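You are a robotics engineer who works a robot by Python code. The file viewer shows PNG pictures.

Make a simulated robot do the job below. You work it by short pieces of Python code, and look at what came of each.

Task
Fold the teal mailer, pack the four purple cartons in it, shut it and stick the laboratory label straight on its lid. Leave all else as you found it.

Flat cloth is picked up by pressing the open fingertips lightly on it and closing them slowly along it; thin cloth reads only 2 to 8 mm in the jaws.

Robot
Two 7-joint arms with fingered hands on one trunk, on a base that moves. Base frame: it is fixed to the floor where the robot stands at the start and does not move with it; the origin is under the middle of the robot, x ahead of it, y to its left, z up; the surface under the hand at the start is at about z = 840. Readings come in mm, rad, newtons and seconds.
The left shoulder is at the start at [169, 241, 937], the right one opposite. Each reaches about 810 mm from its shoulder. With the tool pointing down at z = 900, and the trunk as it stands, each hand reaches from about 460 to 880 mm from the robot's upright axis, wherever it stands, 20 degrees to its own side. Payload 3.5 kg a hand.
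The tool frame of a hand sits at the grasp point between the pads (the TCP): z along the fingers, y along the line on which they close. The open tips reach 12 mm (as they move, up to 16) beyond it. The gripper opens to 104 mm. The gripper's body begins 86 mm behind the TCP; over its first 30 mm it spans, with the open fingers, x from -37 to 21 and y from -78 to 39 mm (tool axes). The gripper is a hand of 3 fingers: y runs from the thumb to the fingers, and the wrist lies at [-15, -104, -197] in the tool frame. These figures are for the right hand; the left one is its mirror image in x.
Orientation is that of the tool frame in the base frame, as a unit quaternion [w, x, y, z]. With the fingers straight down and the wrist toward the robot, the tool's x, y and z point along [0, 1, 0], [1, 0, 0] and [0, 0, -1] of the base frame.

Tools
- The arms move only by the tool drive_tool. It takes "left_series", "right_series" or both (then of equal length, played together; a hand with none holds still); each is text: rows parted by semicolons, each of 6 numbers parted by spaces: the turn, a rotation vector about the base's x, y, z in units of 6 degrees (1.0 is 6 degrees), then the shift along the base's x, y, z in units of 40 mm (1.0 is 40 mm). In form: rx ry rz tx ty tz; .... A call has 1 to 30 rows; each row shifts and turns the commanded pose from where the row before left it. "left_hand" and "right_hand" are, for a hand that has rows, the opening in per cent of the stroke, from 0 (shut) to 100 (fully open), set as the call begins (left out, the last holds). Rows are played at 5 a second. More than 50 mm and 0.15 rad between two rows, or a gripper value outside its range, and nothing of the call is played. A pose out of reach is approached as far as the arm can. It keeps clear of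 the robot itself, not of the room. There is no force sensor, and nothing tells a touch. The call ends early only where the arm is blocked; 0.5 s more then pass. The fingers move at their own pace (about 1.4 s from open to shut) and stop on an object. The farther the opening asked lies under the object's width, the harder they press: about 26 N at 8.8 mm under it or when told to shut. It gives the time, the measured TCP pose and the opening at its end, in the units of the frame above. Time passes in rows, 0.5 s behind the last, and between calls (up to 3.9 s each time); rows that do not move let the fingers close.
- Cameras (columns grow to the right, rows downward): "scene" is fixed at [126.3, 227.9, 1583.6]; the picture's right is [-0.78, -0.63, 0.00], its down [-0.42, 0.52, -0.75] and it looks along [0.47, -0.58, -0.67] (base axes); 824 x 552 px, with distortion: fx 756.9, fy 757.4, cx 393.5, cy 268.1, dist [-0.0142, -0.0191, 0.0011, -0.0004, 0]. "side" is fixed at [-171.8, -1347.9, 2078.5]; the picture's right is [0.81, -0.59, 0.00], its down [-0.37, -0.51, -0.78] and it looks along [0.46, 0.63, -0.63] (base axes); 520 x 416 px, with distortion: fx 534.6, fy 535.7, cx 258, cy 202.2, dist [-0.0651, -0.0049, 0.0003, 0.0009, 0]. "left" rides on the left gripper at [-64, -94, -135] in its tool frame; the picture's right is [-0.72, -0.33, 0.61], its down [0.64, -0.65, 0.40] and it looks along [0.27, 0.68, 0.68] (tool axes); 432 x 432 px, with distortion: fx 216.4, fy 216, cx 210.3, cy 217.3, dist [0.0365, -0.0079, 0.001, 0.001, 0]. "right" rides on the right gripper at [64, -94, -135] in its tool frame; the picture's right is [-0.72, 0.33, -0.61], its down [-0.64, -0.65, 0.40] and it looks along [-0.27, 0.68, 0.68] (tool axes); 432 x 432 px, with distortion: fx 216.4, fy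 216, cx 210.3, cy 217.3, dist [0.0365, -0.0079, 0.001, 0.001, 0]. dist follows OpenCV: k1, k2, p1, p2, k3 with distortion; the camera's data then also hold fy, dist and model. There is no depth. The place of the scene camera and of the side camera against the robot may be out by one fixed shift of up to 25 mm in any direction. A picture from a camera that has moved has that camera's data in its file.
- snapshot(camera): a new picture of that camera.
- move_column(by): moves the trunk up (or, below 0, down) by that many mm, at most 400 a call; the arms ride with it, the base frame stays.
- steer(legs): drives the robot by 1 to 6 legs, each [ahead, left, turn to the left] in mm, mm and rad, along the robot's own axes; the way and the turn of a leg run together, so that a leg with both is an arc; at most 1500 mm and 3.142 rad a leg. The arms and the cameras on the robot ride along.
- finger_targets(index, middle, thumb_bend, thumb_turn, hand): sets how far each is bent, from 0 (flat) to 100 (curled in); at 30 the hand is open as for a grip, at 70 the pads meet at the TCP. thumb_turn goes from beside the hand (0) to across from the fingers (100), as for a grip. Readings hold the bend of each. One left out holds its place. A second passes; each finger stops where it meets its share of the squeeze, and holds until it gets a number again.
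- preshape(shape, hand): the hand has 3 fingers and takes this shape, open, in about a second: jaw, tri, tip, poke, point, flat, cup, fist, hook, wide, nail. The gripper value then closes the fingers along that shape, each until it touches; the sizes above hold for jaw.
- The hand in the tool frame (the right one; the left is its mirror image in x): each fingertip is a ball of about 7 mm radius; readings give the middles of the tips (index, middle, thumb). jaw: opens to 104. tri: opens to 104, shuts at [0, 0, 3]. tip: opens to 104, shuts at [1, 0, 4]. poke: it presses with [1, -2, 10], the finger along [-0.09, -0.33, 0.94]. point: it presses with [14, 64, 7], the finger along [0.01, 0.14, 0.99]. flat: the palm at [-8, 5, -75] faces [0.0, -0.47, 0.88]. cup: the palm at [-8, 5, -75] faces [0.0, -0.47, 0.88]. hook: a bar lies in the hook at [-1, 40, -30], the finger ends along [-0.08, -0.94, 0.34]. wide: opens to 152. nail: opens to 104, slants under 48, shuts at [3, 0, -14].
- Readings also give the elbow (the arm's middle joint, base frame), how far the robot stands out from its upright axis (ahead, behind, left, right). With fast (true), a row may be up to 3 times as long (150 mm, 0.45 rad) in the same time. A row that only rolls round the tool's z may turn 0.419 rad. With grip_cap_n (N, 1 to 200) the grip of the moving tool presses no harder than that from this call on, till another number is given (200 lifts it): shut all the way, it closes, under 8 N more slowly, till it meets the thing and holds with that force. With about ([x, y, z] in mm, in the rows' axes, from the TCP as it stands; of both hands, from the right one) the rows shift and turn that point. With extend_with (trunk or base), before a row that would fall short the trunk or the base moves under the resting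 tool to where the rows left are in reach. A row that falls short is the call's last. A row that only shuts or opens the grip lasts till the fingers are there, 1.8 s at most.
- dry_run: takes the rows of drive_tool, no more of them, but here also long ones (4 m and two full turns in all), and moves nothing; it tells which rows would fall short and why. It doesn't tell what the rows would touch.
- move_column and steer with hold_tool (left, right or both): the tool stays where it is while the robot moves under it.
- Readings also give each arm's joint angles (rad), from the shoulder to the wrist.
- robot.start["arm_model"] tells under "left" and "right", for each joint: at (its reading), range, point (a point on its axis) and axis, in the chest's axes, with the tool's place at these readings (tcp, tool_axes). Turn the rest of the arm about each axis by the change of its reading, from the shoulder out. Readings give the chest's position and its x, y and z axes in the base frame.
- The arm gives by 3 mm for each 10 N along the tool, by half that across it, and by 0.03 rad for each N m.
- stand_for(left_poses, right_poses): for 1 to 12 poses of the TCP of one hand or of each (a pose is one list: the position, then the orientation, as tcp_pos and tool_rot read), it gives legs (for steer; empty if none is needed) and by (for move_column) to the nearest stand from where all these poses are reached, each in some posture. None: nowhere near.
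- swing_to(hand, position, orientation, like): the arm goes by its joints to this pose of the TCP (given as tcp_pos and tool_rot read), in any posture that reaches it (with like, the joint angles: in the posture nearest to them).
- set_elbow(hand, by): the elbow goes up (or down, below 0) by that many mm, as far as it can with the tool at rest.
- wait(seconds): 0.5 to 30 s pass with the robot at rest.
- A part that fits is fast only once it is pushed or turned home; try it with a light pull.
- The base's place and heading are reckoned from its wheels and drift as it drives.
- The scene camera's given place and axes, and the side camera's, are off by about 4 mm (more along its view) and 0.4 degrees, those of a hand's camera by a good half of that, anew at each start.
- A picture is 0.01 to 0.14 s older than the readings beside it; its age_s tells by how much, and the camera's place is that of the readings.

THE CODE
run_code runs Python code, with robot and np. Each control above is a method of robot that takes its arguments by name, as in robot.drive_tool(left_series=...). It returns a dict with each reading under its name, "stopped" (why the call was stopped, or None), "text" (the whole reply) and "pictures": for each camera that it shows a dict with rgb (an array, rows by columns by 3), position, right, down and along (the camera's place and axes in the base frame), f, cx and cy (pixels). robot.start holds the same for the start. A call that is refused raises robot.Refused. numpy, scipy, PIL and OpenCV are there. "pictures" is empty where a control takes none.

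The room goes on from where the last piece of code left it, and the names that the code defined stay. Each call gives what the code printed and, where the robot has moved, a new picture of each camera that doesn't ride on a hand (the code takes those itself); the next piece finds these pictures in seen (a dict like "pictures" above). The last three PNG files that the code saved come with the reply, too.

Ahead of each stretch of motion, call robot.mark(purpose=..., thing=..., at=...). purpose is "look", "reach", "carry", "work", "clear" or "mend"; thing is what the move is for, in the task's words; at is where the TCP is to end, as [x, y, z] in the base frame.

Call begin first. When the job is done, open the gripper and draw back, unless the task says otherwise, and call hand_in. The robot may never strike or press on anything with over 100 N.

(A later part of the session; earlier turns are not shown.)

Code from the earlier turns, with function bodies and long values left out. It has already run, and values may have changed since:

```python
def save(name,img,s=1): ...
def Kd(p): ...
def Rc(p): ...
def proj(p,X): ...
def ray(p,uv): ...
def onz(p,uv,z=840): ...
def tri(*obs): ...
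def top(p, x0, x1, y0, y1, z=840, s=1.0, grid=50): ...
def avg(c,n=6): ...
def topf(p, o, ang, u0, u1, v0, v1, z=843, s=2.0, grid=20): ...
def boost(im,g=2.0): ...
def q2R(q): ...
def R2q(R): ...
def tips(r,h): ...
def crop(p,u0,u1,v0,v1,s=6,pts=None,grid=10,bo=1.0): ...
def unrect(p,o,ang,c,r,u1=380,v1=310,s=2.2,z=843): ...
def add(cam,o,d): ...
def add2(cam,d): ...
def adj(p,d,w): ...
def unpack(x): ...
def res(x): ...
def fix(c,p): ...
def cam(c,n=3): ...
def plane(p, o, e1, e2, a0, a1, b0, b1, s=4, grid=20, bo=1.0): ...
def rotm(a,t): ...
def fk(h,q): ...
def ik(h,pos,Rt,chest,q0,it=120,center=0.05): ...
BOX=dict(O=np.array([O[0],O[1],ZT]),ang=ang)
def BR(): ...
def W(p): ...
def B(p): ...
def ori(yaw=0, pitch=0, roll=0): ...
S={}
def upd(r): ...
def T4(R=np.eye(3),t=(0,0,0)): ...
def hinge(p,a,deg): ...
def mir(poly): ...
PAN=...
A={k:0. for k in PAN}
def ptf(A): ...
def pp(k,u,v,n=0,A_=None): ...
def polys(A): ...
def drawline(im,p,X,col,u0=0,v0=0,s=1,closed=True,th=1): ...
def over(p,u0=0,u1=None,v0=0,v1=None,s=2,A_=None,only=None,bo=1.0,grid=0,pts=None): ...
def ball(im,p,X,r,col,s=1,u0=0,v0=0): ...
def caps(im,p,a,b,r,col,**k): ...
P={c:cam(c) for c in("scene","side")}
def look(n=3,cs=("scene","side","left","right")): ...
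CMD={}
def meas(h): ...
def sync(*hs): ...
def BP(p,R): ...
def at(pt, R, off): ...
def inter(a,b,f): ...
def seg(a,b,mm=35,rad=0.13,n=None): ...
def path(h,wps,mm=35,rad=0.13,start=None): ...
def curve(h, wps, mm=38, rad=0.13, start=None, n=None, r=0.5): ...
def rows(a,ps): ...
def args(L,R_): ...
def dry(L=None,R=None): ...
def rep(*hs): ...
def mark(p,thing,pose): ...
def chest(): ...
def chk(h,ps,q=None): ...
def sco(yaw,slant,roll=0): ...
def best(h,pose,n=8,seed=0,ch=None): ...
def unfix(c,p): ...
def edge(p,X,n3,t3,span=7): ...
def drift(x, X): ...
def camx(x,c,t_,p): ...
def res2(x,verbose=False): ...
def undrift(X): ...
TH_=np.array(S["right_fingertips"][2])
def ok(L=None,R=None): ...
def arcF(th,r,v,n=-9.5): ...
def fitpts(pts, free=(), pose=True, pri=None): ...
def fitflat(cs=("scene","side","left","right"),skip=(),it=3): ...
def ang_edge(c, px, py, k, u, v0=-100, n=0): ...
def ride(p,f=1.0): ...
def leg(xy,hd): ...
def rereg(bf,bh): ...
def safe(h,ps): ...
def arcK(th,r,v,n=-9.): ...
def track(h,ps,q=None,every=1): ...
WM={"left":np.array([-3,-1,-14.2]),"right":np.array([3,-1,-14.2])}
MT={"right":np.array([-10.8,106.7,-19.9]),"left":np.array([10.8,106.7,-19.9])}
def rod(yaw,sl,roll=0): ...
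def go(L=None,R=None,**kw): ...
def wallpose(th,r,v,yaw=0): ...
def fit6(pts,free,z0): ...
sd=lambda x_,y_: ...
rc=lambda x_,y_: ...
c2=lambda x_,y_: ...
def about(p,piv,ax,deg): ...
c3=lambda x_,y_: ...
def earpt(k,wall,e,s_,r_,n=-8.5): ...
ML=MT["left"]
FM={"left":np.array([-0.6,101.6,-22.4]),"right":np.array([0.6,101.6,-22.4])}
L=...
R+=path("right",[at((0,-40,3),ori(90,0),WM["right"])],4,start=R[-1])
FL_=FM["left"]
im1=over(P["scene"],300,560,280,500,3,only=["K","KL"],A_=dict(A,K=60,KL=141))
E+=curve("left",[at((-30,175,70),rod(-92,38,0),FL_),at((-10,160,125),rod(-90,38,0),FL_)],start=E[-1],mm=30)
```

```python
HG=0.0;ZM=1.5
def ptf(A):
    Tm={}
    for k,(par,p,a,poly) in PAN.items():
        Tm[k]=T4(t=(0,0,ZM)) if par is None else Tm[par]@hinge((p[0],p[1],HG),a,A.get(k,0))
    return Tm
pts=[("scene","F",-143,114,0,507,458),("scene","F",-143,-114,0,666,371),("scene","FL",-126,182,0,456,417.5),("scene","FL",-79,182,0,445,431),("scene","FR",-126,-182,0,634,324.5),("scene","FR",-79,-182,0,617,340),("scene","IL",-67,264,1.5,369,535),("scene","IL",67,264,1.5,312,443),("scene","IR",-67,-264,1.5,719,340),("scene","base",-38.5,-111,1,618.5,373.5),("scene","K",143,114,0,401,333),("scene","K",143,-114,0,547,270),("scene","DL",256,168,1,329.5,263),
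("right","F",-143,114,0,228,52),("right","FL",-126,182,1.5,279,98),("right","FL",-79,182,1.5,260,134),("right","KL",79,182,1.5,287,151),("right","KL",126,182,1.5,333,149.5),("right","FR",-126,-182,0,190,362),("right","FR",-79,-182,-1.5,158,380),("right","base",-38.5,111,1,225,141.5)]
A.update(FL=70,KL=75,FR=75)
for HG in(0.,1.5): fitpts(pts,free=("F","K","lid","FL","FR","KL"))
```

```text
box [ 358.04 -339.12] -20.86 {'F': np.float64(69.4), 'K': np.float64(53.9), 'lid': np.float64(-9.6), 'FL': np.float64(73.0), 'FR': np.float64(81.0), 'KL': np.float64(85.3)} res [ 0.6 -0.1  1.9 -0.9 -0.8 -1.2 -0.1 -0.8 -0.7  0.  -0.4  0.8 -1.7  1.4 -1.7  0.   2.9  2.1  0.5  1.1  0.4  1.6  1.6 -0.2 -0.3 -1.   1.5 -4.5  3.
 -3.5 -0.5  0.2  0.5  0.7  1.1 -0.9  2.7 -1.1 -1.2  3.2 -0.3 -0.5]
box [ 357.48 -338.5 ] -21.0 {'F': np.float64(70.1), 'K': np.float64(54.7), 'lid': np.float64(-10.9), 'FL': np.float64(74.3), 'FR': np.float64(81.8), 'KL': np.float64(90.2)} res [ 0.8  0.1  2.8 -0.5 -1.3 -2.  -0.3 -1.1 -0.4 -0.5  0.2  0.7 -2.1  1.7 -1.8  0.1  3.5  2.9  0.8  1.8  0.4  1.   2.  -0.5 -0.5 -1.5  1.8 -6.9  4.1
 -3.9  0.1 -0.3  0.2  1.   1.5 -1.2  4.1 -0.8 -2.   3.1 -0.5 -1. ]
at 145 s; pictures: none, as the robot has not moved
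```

```python
HG=0.; fitpts(pts,free=("F","K","lid","FL","FR","KL")); A["KR"]=66
BOX["O"]=BOX["O"]+[0.3,-0.6,0]
eA=B([259.3,-239.5,840]);eB=B([210.4,-676.3,840]); en=np.array([-(eB-eA)[1],(eB-eA)[0],0]);en/=np.linalg.norm(en)
def edged(p): return -(np.array(p,float)-eA)@en
print(en,edged((-67,-264,0)),edged((-60,-255,0)))
Rc_=CMD["right"]
R=curve("right",[(Rc_[0]+[0,0,60],Rc_[1]),BP((-20,-130,150),ori(85,5)),BP((-55,-240,100),ori(72,20))],mm=38)
L=curve("left",[at((-5,95,125),rod(-90,44,0),ML),at((-3,15,45),rod(-90,46,0),ML),at((-3,10,16),rod(-90,46,0),ML)],n=len(R)); L=[CMD["left"]]*3+L+path("left",[at((-3,10,4),rod(-90,46,0),ML)],4,start=L[-1])
mark("reach","teal mailer: right side wall",R[-1]); go(L,R)
upd(robot.preshape(shape="nail",hand="right"))
R=path("right",[at((-72,-280,25),ori(66,33),TH_)],25); go(None,R,rh=42)
look(2,("right",)); save("a.png",over(P["right"],60,400,100,432,2.4,only=["IR","OR"],pts=np.vstack([tips(S,"right"),W([eA+(eB-eA)*f for f in np.linspace(.4,1,13)])])))
```

```text
box [ 358.04 -339.12] -20.86 {'F': np.float64(69.4), 'K': np.float64(53.9), 'lid': np.float64(-9.6), 'FL': np.float64(73.0), 'FR': np.float64(81.0), 'KL': np.float64(85.4)} res [ 0.6 -0.1  1.9 -0.9 -0.8 -1.2 -0.1 -0.8 -0.7  0.  -0.4  0.8 -1.7  1.4 -1.7  0.   2.9  2.1  0.5  1.1  0.4  1.6  1.6 -0.2 -0.3 -1.   1.5 -4.5  3.
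 -3.5 -0.5  0.2  0.5  0.7  1.1 -0.9  2.7 -1.1 -1.2  3.2 -0.3 -0.5]
[0.97 0.25 0.  ] 21.27123757392763 12.244403599578114
t 148.6 ["left joints allow a turn about the tool's z of: [2.967, -2.793]", "right joints allow a turn about the tool's z of: [0.698, -2.967]"]
left tcp(box) [-13.86 120.8   -0.2 ] err [-0.06  2.37  0.66] rot [-0.98 -0.13  0.3 ] open 0.1 flat bend [0.0, 0.0, 32.0, 0.0] 
   tips(box) [[-24.5, 22.8, 12.6], [-2.3, 11.4, 8.6], [-55.1, 58.1, 39.4]] tips(tool) [[-11.1, 95.6, -24.7], [11.0, 107.6, -22.1], [-41.5, 57.2, -47.0]] 
   q [1.929, 0.885, -1.908, 2.084, 1.742, -0.836, -0.428] elbow [-109.9   448.16  277.  ]
right tcp(box) [ -53.27 -240.3   100.5 ] err [ 1.73 -0.3   0.5 ] rot [-0.43 -0.03 -0.06] open 151.8 wide bend [14.0, 16.0, 0.0, 100.0] 
   tips(box) [[-36.6, -169.4, 142.6], [-19.8, -172.6, 140.8], [-79.5, -320.7, 86.4]] tips(tool) [[6.0, 82.5, -15.3], [-10.9, 83.9, -12.9], [0.0, -84.4, -15.1]] 
   q [0.447, 1.208, -0.044, 2.192, 1.993, -1.138, -0.705] elbow [-326.08 -522.74  157.6 ]
t 151.4 ["right joints allow a turn about the tool's z of: [0.873, -2.793]"]
right tcp(box) [ -57.88 -251.79   29.6 ] err [-0.54 -1.77  1.06] rot [-0.19  0.05  0.  ] open 42.5 nail bend [62.0, 93.0, 41.0, 100.0] 
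   tips(box) [[-52.5, -235.5, 56.1], [-61.0, -281.8, 67.1], [-71.6, -281.1, 26.1]] tips(tool) [[1.7, 28.7, -13.0], [-9.4, -3.8, -47.0], [0.6, -29.1, -14.6]] 
   q [-0.056, 0.974, 0.236, 2.133, 2.018, -1.021, -1.054] elbow [-392.44 -490.13   93.9 ]
at 151 s; pictures: scene, side, a.png
```

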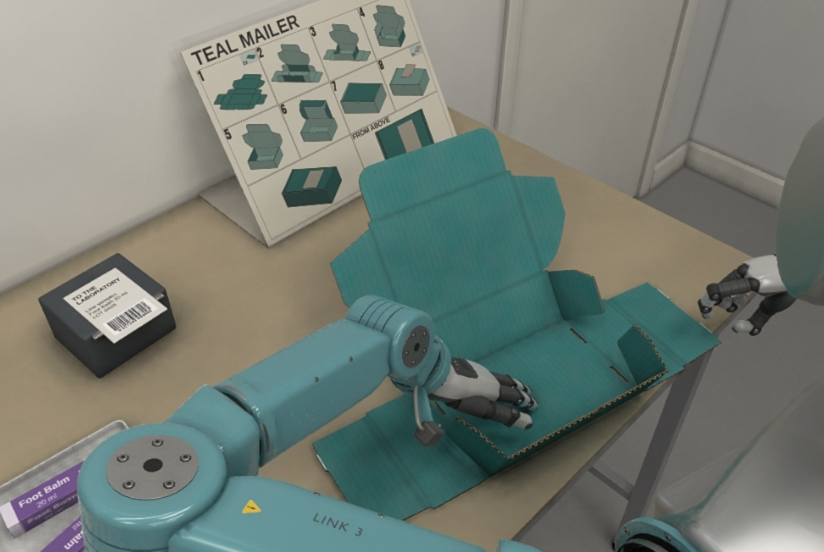

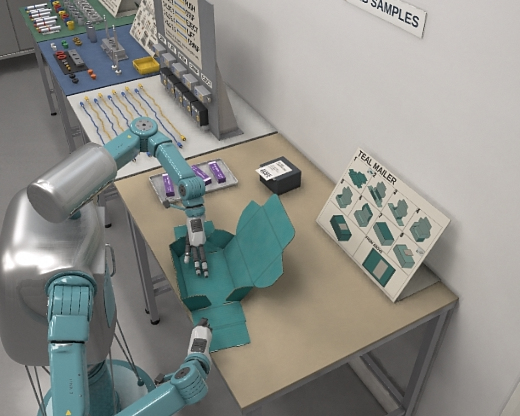

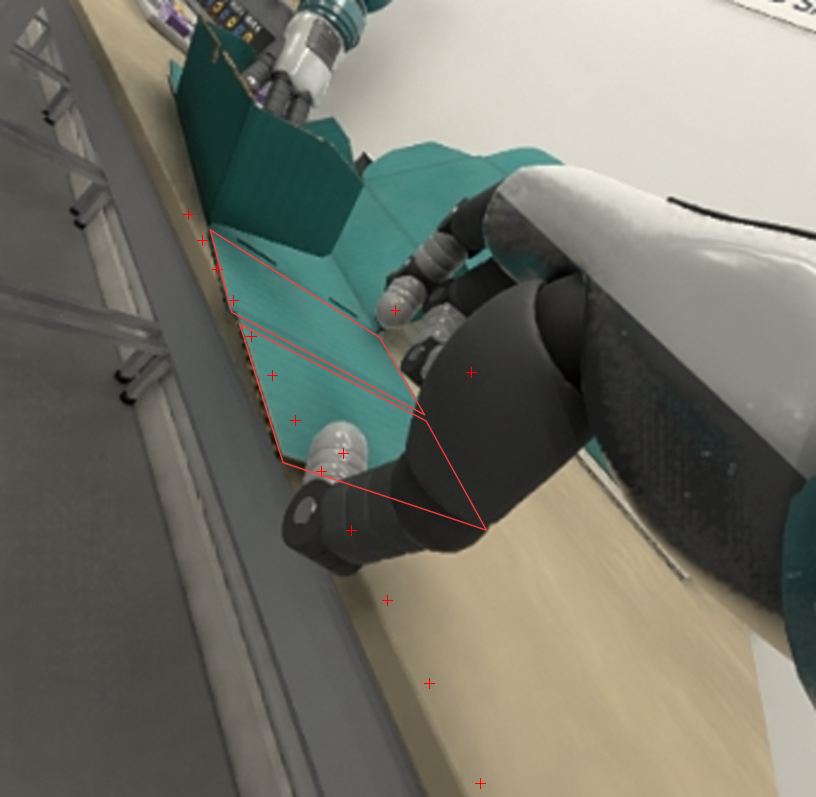

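```python
import inspect
print(BOX, A)
rep()
```

```text
{'O': array([ 358.34, -339.72,  840.  ]), 'ang': np.float64(-0.3640392631043531)} {'base': 0.0, 'F': np.float64(69.41498118047151), 'K': np.float64(53.86425903577711), 'FL': np.float64(72.98613969237012), 'FR': np.float64(81.03300165467361), 'KL': np.float64(85.35117968079452), 'KR': 66, 'lid': np.float64(-9.60839160614322), 'DL': np.float64(5.9130959641158505), 'DR': np.float64(0.4058369623280167), 'tuck': 0.0, 'OL': 0.0, 'BL': 0.0, 'IL': 0.0, 'OR': 0.0, 'BR': 0.0, 'IR': 0.0}
left tcp(box) [-13.5  118.47   0.2 ] err [0.3  0.04 1.06] rot [-1.55 -0.22  0.07] open 0.1 flat bend [0.0, 0.0, 32.0, 0.0] 
   tips(box) [[-24.5, 20.7, 14.0], [-2.0, 11.3, 6.8], [-55.1, 56.3, 40.3]] tips(tool) [[-11.1, 95.6, -24.7], [11.4, 105.8, -18.6], [-41.5, 57.2, -47.0]] 
   q [1.927, 0.887, -1.906, 2.084, 1.745, -0.829, -0.433] elbow [-114.    449.91  278.4 ]
right tcp(box) [ -57.88 -251.79   29.6 ] err [-0.54 -1.77  1.06] rot [-0.19  0.05  0.  ] open 42.5 nail bend [62.0, 93.0, 41.0, 100.0] 
   tips(box) [[-52.5, -235.5, 56.1], [-61.0, -281.8, 67.1], [-71.6, -281.1, 26.1]] tips(tool) [[1.7, 28.7, -13.0], [-9.4, -3.8, -47.0], [0.6, -29.1, -14.6]] 
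   q [-0.056, 0.974, 0.236, 2.133, 2.018, -1.021, -1.054] elbow [-392.44 -490.13   93.9 ]
at 151 s; pictures: none, as the robot has not moved
```

```python
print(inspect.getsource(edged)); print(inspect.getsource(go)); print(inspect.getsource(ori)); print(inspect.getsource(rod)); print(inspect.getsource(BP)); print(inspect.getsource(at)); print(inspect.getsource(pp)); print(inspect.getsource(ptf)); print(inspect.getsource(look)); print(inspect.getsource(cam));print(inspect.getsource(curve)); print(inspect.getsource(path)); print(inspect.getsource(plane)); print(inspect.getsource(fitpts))
P=look(3)
save('a.png', over(P['scene'],s=2))
save('b.png', over(P['right'],s=2))
save('c.png', over(P['side'],s=2))
```

```text
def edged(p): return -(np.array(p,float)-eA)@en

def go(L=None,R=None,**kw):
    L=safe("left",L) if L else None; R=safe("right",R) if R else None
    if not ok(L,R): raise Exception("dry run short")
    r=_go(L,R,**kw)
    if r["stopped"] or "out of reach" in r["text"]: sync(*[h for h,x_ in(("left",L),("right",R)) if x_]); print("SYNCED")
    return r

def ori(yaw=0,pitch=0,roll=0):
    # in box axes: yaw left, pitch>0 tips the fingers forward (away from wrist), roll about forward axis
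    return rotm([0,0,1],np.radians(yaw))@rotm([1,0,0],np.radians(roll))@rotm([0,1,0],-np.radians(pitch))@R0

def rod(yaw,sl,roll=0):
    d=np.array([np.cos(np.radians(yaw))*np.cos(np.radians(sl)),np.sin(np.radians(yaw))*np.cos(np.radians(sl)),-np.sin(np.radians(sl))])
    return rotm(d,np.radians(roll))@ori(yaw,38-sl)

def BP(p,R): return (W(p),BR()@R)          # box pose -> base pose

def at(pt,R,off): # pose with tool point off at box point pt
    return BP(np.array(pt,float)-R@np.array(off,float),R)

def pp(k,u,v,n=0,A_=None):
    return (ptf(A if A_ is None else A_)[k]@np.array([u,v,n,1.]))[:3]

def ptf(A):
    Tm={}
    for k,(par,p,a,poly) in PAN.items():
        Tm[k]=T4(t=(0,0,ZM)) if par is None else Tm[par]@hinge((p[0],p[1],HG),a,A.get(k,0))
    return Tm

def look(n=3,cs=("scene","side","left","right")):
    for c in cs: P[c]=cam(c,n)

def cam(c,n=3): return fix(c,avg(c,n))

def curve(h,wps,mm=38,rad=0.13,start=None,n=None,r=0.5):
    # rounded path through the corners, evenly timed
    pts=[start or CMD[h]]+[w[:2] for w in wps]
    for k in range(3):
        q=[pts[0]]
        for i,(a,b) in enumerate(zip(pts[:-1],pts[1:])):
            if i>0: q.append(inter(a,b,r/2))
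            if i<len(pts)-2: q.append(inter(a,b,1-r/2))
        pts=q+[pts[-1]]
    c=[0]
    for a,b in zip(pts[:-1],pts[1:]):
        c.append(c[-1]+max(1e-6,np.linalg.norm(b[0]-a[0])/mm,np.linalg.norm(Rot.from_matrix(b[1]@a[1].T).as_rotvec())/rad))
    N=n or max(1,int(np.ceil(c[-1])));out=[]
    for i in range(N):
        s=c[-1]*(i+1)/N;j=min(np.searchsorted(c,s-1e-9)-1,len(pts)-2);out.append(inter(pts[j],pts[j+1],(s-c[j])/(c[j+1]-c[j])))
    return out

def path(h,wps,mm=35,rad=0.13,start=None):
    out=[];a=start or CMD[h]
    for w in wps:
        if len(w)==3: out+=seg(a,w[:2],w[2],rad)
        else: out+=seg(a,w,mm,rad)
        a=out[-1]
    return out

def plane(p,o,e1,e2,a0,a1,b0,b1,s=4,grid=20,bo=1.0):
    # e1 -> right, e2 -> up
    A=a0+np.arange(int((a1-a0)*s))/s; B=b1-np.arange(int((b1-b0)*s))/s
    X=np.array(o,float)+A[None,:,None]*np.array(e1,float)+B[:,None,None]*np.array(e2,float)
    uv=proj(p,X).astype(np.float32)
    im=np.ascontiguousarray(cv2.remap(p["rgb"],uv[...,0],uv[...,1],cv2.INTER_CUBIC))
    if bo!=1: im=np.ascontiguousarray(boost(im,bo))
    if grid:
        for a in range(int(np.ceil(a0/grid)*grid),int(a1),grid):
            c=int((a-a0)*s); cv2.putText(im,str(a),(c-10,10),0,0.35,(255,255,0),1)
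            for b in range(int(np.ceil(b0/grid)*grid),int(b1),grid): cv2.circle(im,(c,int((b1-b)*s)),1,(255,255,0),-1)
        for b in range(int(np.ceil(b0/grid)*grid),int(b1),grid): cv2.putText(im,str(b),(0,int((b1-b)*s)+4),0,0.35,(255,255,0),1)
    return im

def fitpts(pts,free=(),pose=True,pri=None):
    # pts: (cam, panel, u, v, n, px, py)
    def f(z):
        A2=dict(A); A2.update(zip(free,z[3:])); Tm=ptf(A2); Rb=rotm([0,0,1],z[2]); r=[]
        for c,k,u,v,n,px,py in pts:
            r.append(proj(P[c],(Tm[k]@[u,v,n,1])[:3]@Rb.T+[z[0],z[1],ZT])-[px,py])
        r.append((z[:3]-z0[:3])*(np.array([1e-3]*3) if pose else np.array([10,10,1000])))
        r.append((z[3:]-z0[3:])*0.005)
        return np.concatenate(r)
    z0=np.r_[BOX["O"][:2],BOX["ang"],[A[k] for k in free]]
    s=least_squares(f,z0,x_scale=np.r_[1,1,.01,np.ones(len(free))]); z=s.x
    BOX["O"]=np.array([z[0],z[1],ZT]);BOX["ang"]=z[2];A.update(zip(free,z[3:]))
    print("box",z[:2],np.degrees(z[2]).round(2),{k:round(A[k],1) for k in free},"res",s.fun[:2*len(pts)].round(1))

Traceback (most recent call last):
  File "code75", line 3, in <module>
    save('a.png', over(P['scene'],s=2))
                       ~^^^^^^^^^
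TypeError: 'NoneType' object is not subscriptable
at 151 s; pictures: none, as the robot has not moved
```

```python
P={}
look(3)
save('a.png', over(P['scene'],s=2))
save('b.png', over(P['right'],s=2))
save('c.png', over(P['side'],s=2))
```

```text
at 151 s; pictures: a.png, b.png, c.png
```

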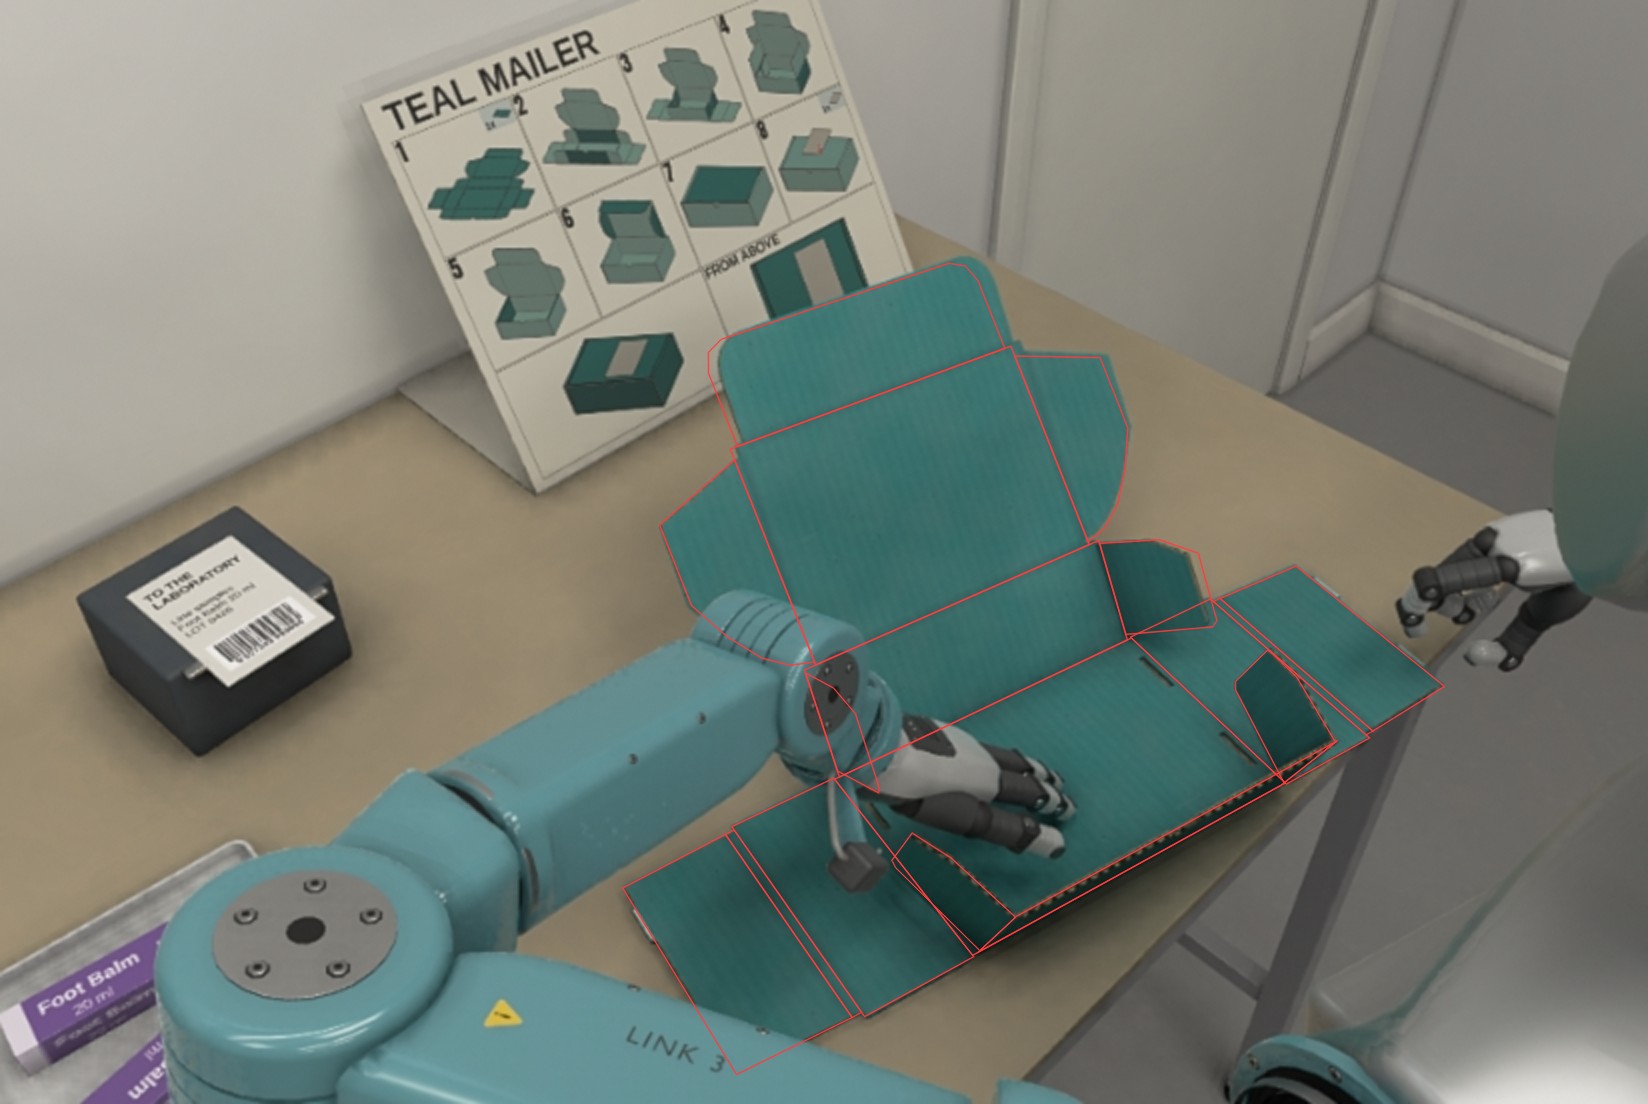

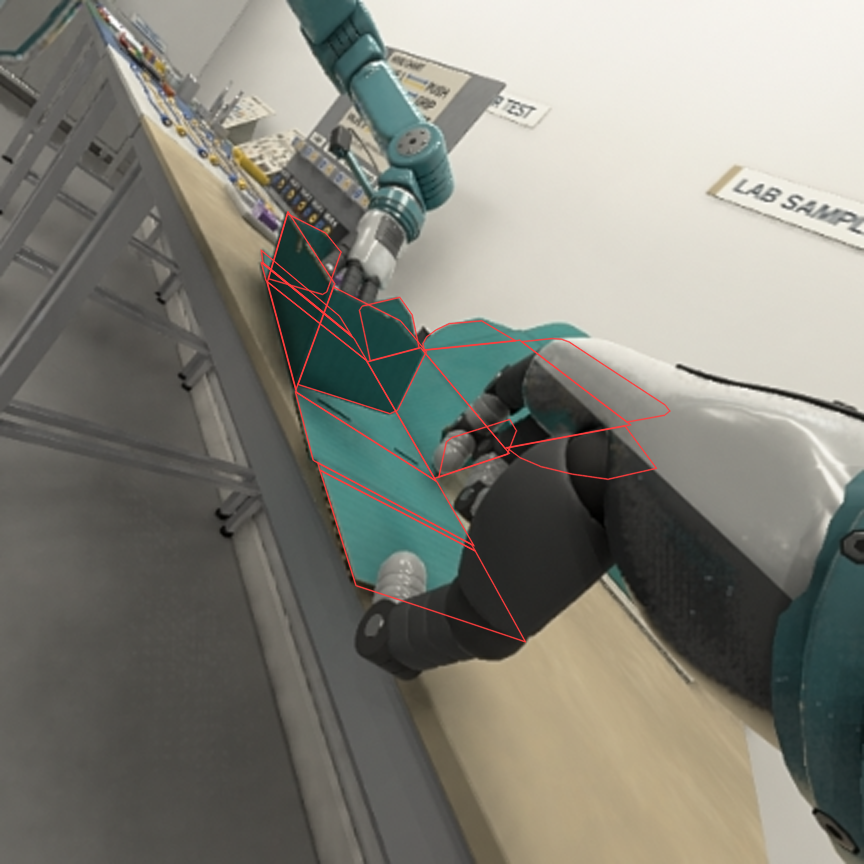

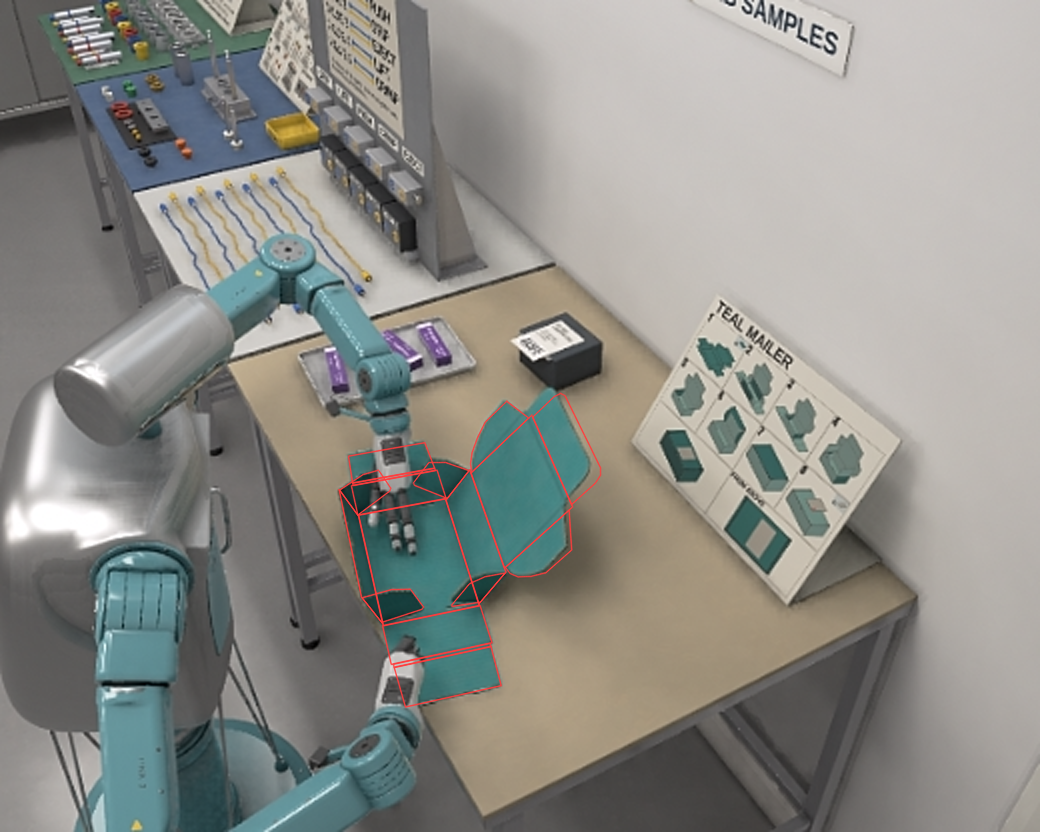

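```python
e1=BR()@np.array([0,-1,0.]); e2=BR()@np.array([1,0,0.])
o=W([0,0,0])
save('a.png', plane(P['right'],o,e1,e2,100,380,-130,30,s=5,grid=10))
save('b.png', plane(P['scene'],o,e1,e2,100,380,-130,30,s=5,grid=10))
save('c.png', plane(P['side'],o,e1,e2,100,380,-130,30,s=5,grid=10))
print(B(P['right']['position']))
```

```text
[-181.82 -365.38   91.52]
at 151 s; pictures: a.png, b.png, c.png
```

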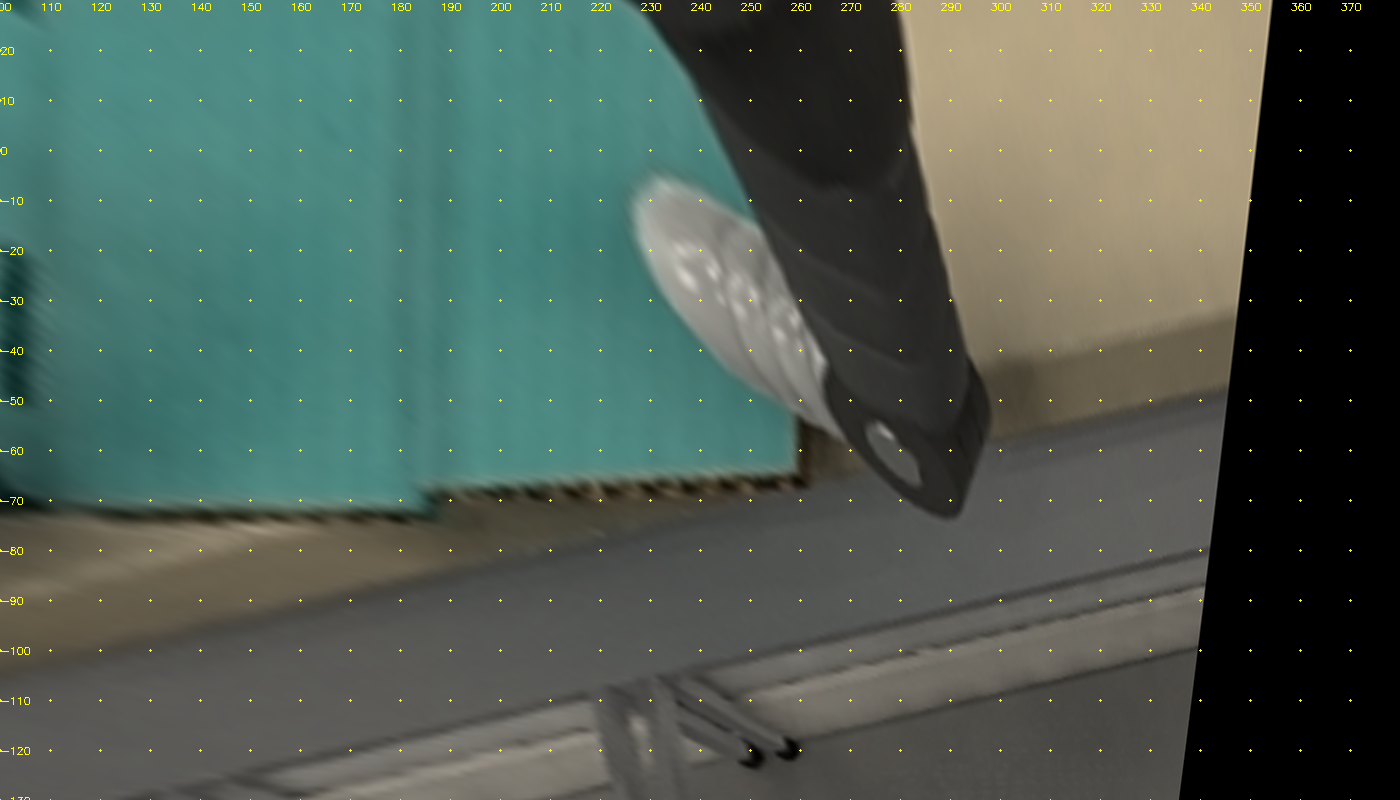

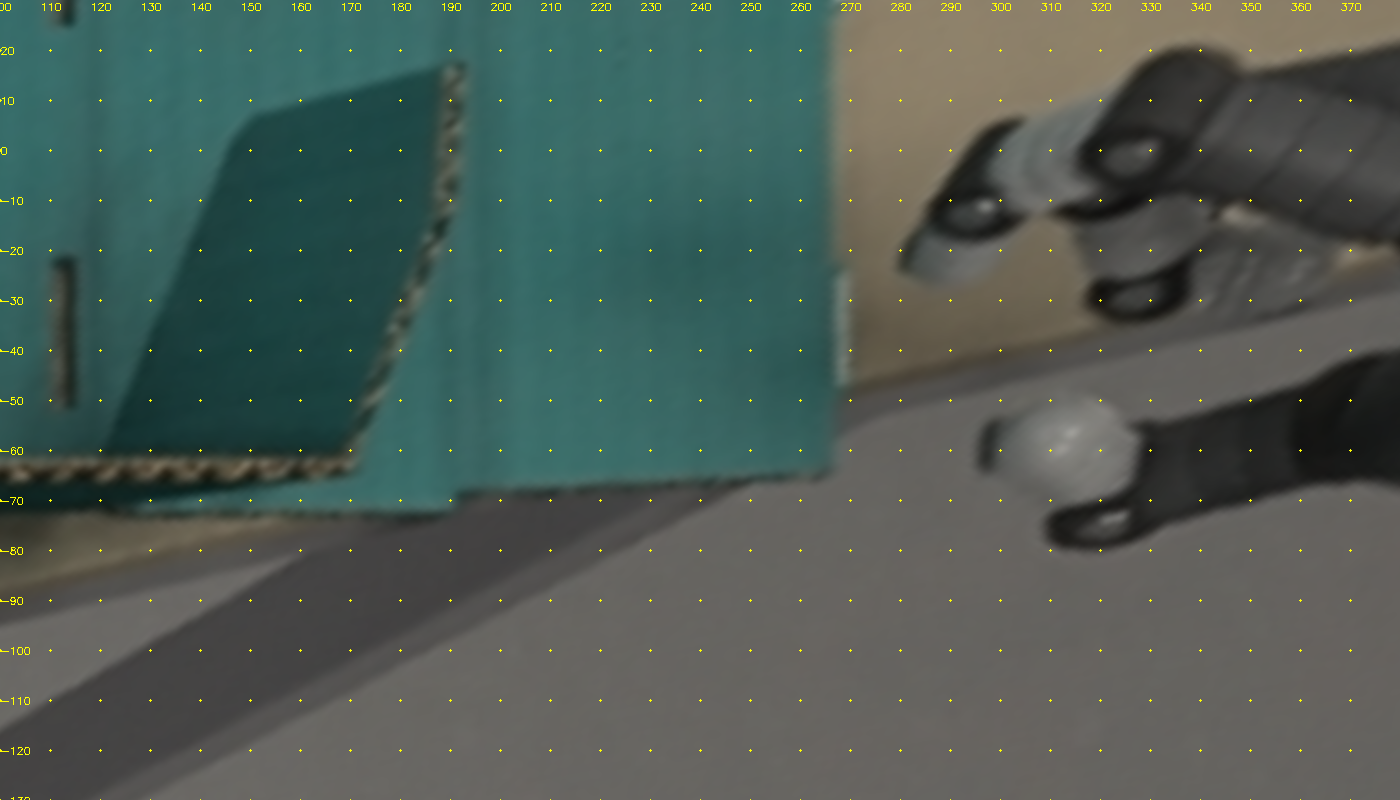

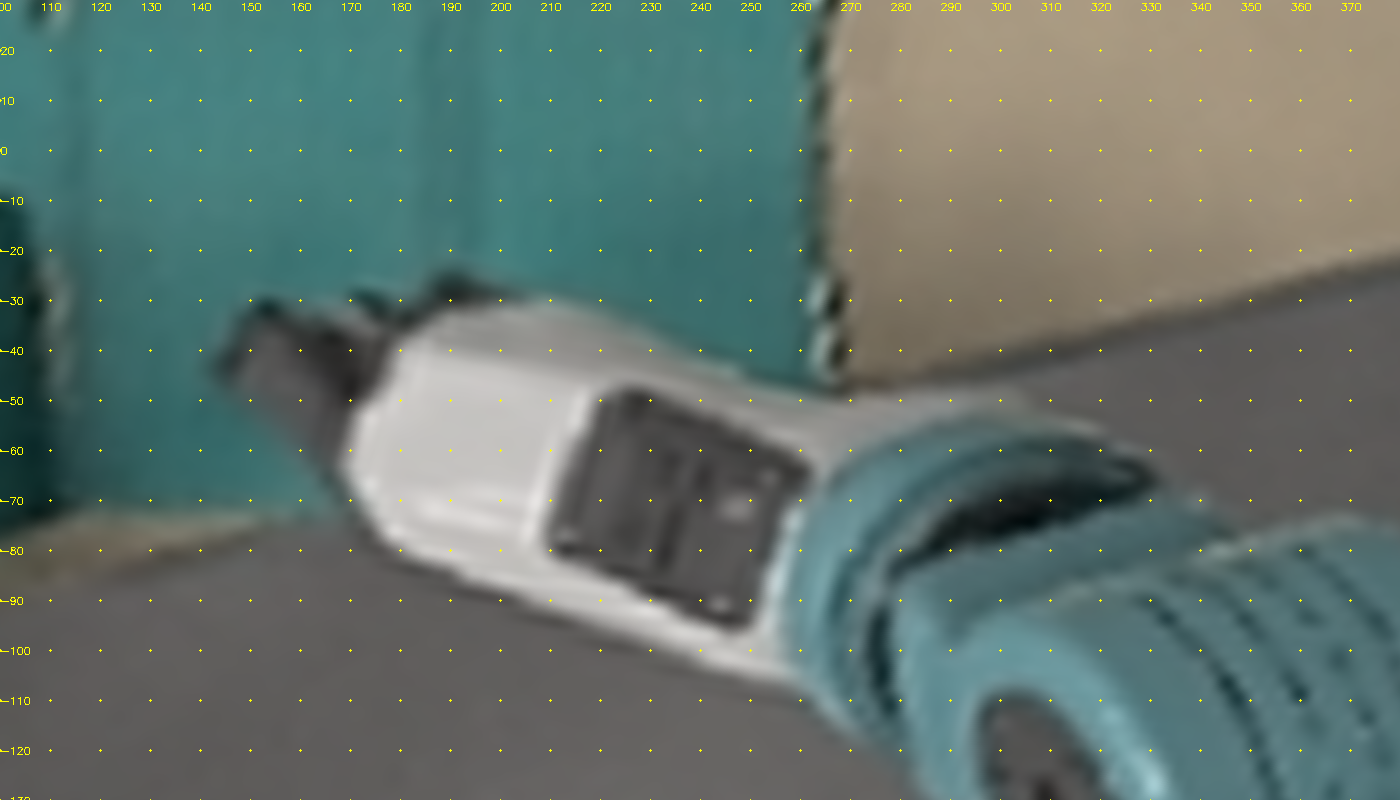

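```python
print(TH_, ZM, HG)
print({k:(v[0],v[1],v[2]) for k,v in PAN.items()})
T=tips(S,'right'); print(T)
uv=proj(P['right'],np.array(T)); print(uv)
save('a.png', crop(P['right'],160,260,250,350,8,pts=np.array(T)))
uv=proj(P['scene'],np.array(T)); print(uv)
save('b.png', crop(P['scene'],680,790,260,360,8,pts=np.array(T)))
```

```text
[  1.2 -29.9 -15.2] 1.5 0.0
{'base': (None, None, None), 'F': ('base', (-72, 0), (0, 1, 0)), 'K': ('base', (72, 0), (0, -1, 0)), 'FL': ('F', (0, 114), (1, 0, 0)), 'FR': ('F', (0, -114), (-1, 0, 0)), 'KL': ('K', (0, 114), (1, 0, 0)), 'KR': ('K', (0, -114), (-1, 0, 0)), 'lid': ('K', (143, 0), (0, -1, 0)), 'DL': ('lid', (0, 106), (1, 0, 0)), 'DR': ('lid', (0, -106), (-1, 0, 0)), 'tuck': ('lid', (284, 0), (0, -1, 0)), 'OL': ('base', (0, 117.5), (1, 0, 0)), 'BL': ('OL', (0, 189), (1, 0, 0)), 'IL': ('BL', (0, 195), (1, 0, 0)), 'OR': ('base', (0, -117.5), (-1, 0, 0)), 'BR': ('OR', (0, -189), (-1, 0, 0)), 'IR': ('BR', (0, -195), (-1, 0, 0))}
[[ 225.43 -541.08  896.08]
 [ 201.04 -581.33  907.05]
 [ 191.35 -576.92  866.1 ]]
[[224.26 229.  ]
 [256.05 254.58]
 [202.66 288.5 ]]
[[709.13 314.18]
 [742.3  298.68]
 [738.93 326.69]]
at 151 s; pictures: a.png, b.png
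```

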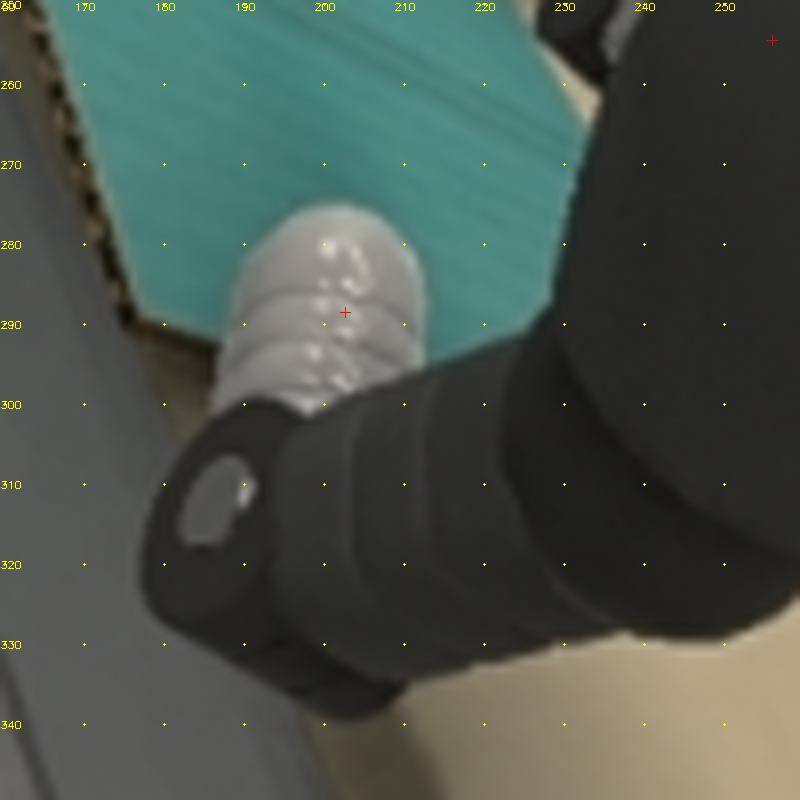

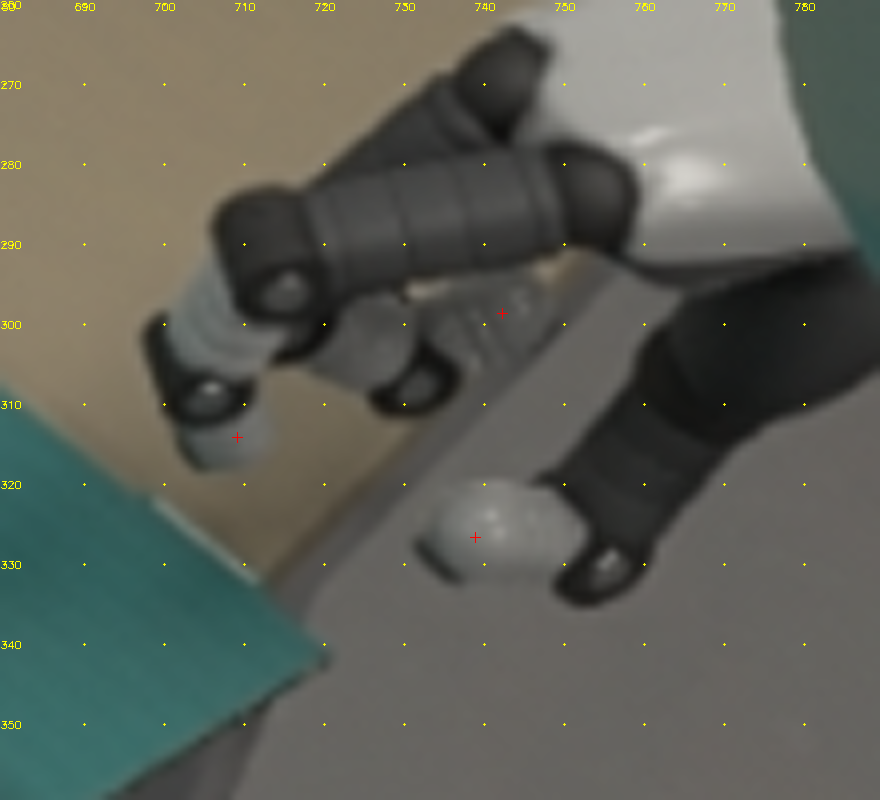

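```python
def ue(v): return -77+(abs(v)-150)*0.235
Rh=ori(66,33)
def sideA(phi,br,side='R'):
    A2=dict(A); A2['O'+side]=phi; A2['B'+side]=br/2; A2['I'+side]=br/2; return A2
tab=[(8,1,60,-60),(15,2,58,-55),(30,10,52,-48),(45,14,44,-45),(60,17,37,-45),(75,20,34,-45),(90,23,34,-45),(100,26,34,-45)]
lift=[at([-62.3,-257,2],Rh,TH_)]+[at(pp('IR',u,-(195+d),-9.8,sideA(ph,br)),Rh,TH_) for ph,br,d,u in tab]
for ph,br,d,u in tab: print(ph,pp('IR',u,-(195+d),-9.8,sideA(ph,br)).round(1))
w1=[at([-61,-283,4],Rh,TH_),at([-60,-279,-13],Rh,TH_),at([-63.0,-257,-13],Rh,TH_)]
R1=path('right',w1,mm=16)
print(len(R1))
track('right',R1+lift)
print(ok(None,safe('right',R1+lift)))
```

```text
8 [ -60. -255.   12.]
15 [ -55.  -250.7   29.2]
30 [ -48.  -230.5   66.6]
45 [ -45.  -202.8   89.5]
60 [ -45.  -173.3  102.9]
75 [ -45.  -143.3  111.3]
90 [ -45. -112.  114.]
100 [-45.  -90.7 110.7]
6
0 0 0.00 mg0.41 [-0.01  0.91  0.21  2.1   1.97 -1.07 -1.06] el [-389. -479.   76.] wr [-117. -436.  126.]
1 0 0.00 mg0.45 [ 0.02  0.86  0.19  2.06  1.93 -1.11 -1.07] el [-385. -470.   63.] wr [-112. -437.  116.]
2 0 0.00 mg0.46 [ 0.03  0.82  0.19  2.05  1.9  -1.13 -1.08] el [-385. -462.   54.] wr [-111. -435.  107.]
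3 0 0.00 mg0.48 [ 0.03  0.79  0.18  2.04  1.88 -1.15 -1.09] el [-385. -455.   47.] wr [-111. -433.   99.]
4 0 0.00 mg0.45 [ 0.03  0.77  0.17  2.07  1.84 -1.14 -1.07] el [-385. -451.   43.] wr [-112. -422.   99.]
5 0 0.00 mg0.42 [ 0.04  0.75  0.15  2.09  1.81 -1.12 -1.04] el [-385. -447.   39.] wr [-114. -411.   99.]
6 0 0.00 mg0.39 [ 0.05  0.77  0.17  2.12  1.81 -1.13 -0.99] el [-381. -451.   42.] wr [-113. -411.  114.]
7 0 0.00 mg0.38 [ 0.08  0.77  0.16  2.14  1.81 -1.13 -0.95] el [-375. -453.   44.] wr [-111. -409.  124.]
8 0 0.00 mg0.36 [ 0.13  0.79  0.15  2.16  1.81 -1.13 -0.88] el [-364. -457.   48.] wr [-106. -405.  141.]
9 0 0.00 mg0.29 [ 0.26  0.83  0.09  2.22  1.77 -1.11 -0.71] el [-338. -466.   58.] wr [ -99. -385.  179.]
10 0 0.00 mg0.23 [ 0.38  0.85 -0.02  2.28  1.7  -1.07 -0.56] el [-314. -468.   65.] wr [ -96. -357.  201.]
11 0 0.00 mg0.18 [ 0.49  0.84 -0.14  2.33  1.6  -1.03 -0.41] el [-291. -465.   68.] wr [ -96. -328.  215.]
12 0 0.00 mg0.15 [ 0.6   0.8  -0.26  2.37  1.48 -1.02 -0.28] el [-267. -456.   69.] wr [ -96. -298.  223.]
13 0 0.00 mg0.13 [ 0.7   0.74 -0.39  2.39  1.35 -1.02 -0.15] el [-244. -442.   65.] wr [ -96. -266.  226.]
14 0 0.00 mg0.12 [ 0.74  0.7  -0.47  2.39  1.26 -1.01 -0.09] el [-231. -430.   62.] wr [ -96. -245.  223.]
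True
at 151 s; pictures: scene, side
```

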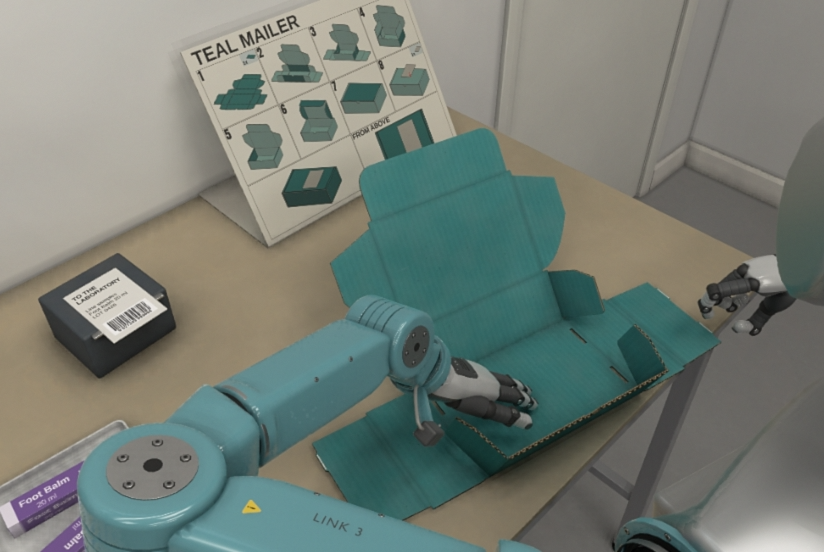

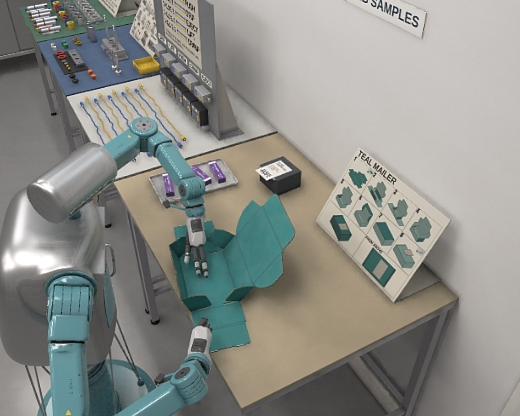

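```python
mark('reach','right side wall of the teal mailer',R1[-1])
go(None,R1)
look(2)
save('a.png', over(P['right'],120,330,180,390,s=5))
save('b.png', over(P['scene'],600,824,240,420,s=5))
```

```text
t 153.1 ["right joints allow a turn about the tool's z of: [0.524, -2.793]"]
right tcp(box) [ -49.33 -228.73   -8.2 ] err [-0.99 -1.72  1.26] rot [-0.3   0.05 -0.01] open 42.8 nail bend [62.0, 93.0, 40.0, 100.0] 
   tips(box) [[-43.4, -213.0, 19.5], [-52.4, -258.7, 29.3], [-63.6, -259.1, -11.1]] tips(tool) [[1.0, 29.1, -14.2], [-9.4, -3.8, -47.0], [0.7, -29.8, -15.7]] 
   q [0.01, 0.906, 0.068, 2.094, 1.916, -0.97, -1.093] elbow [-383.11 -475.02   74.1 ]
at 153 s; pictures: scene, side, a.png, b.png
```

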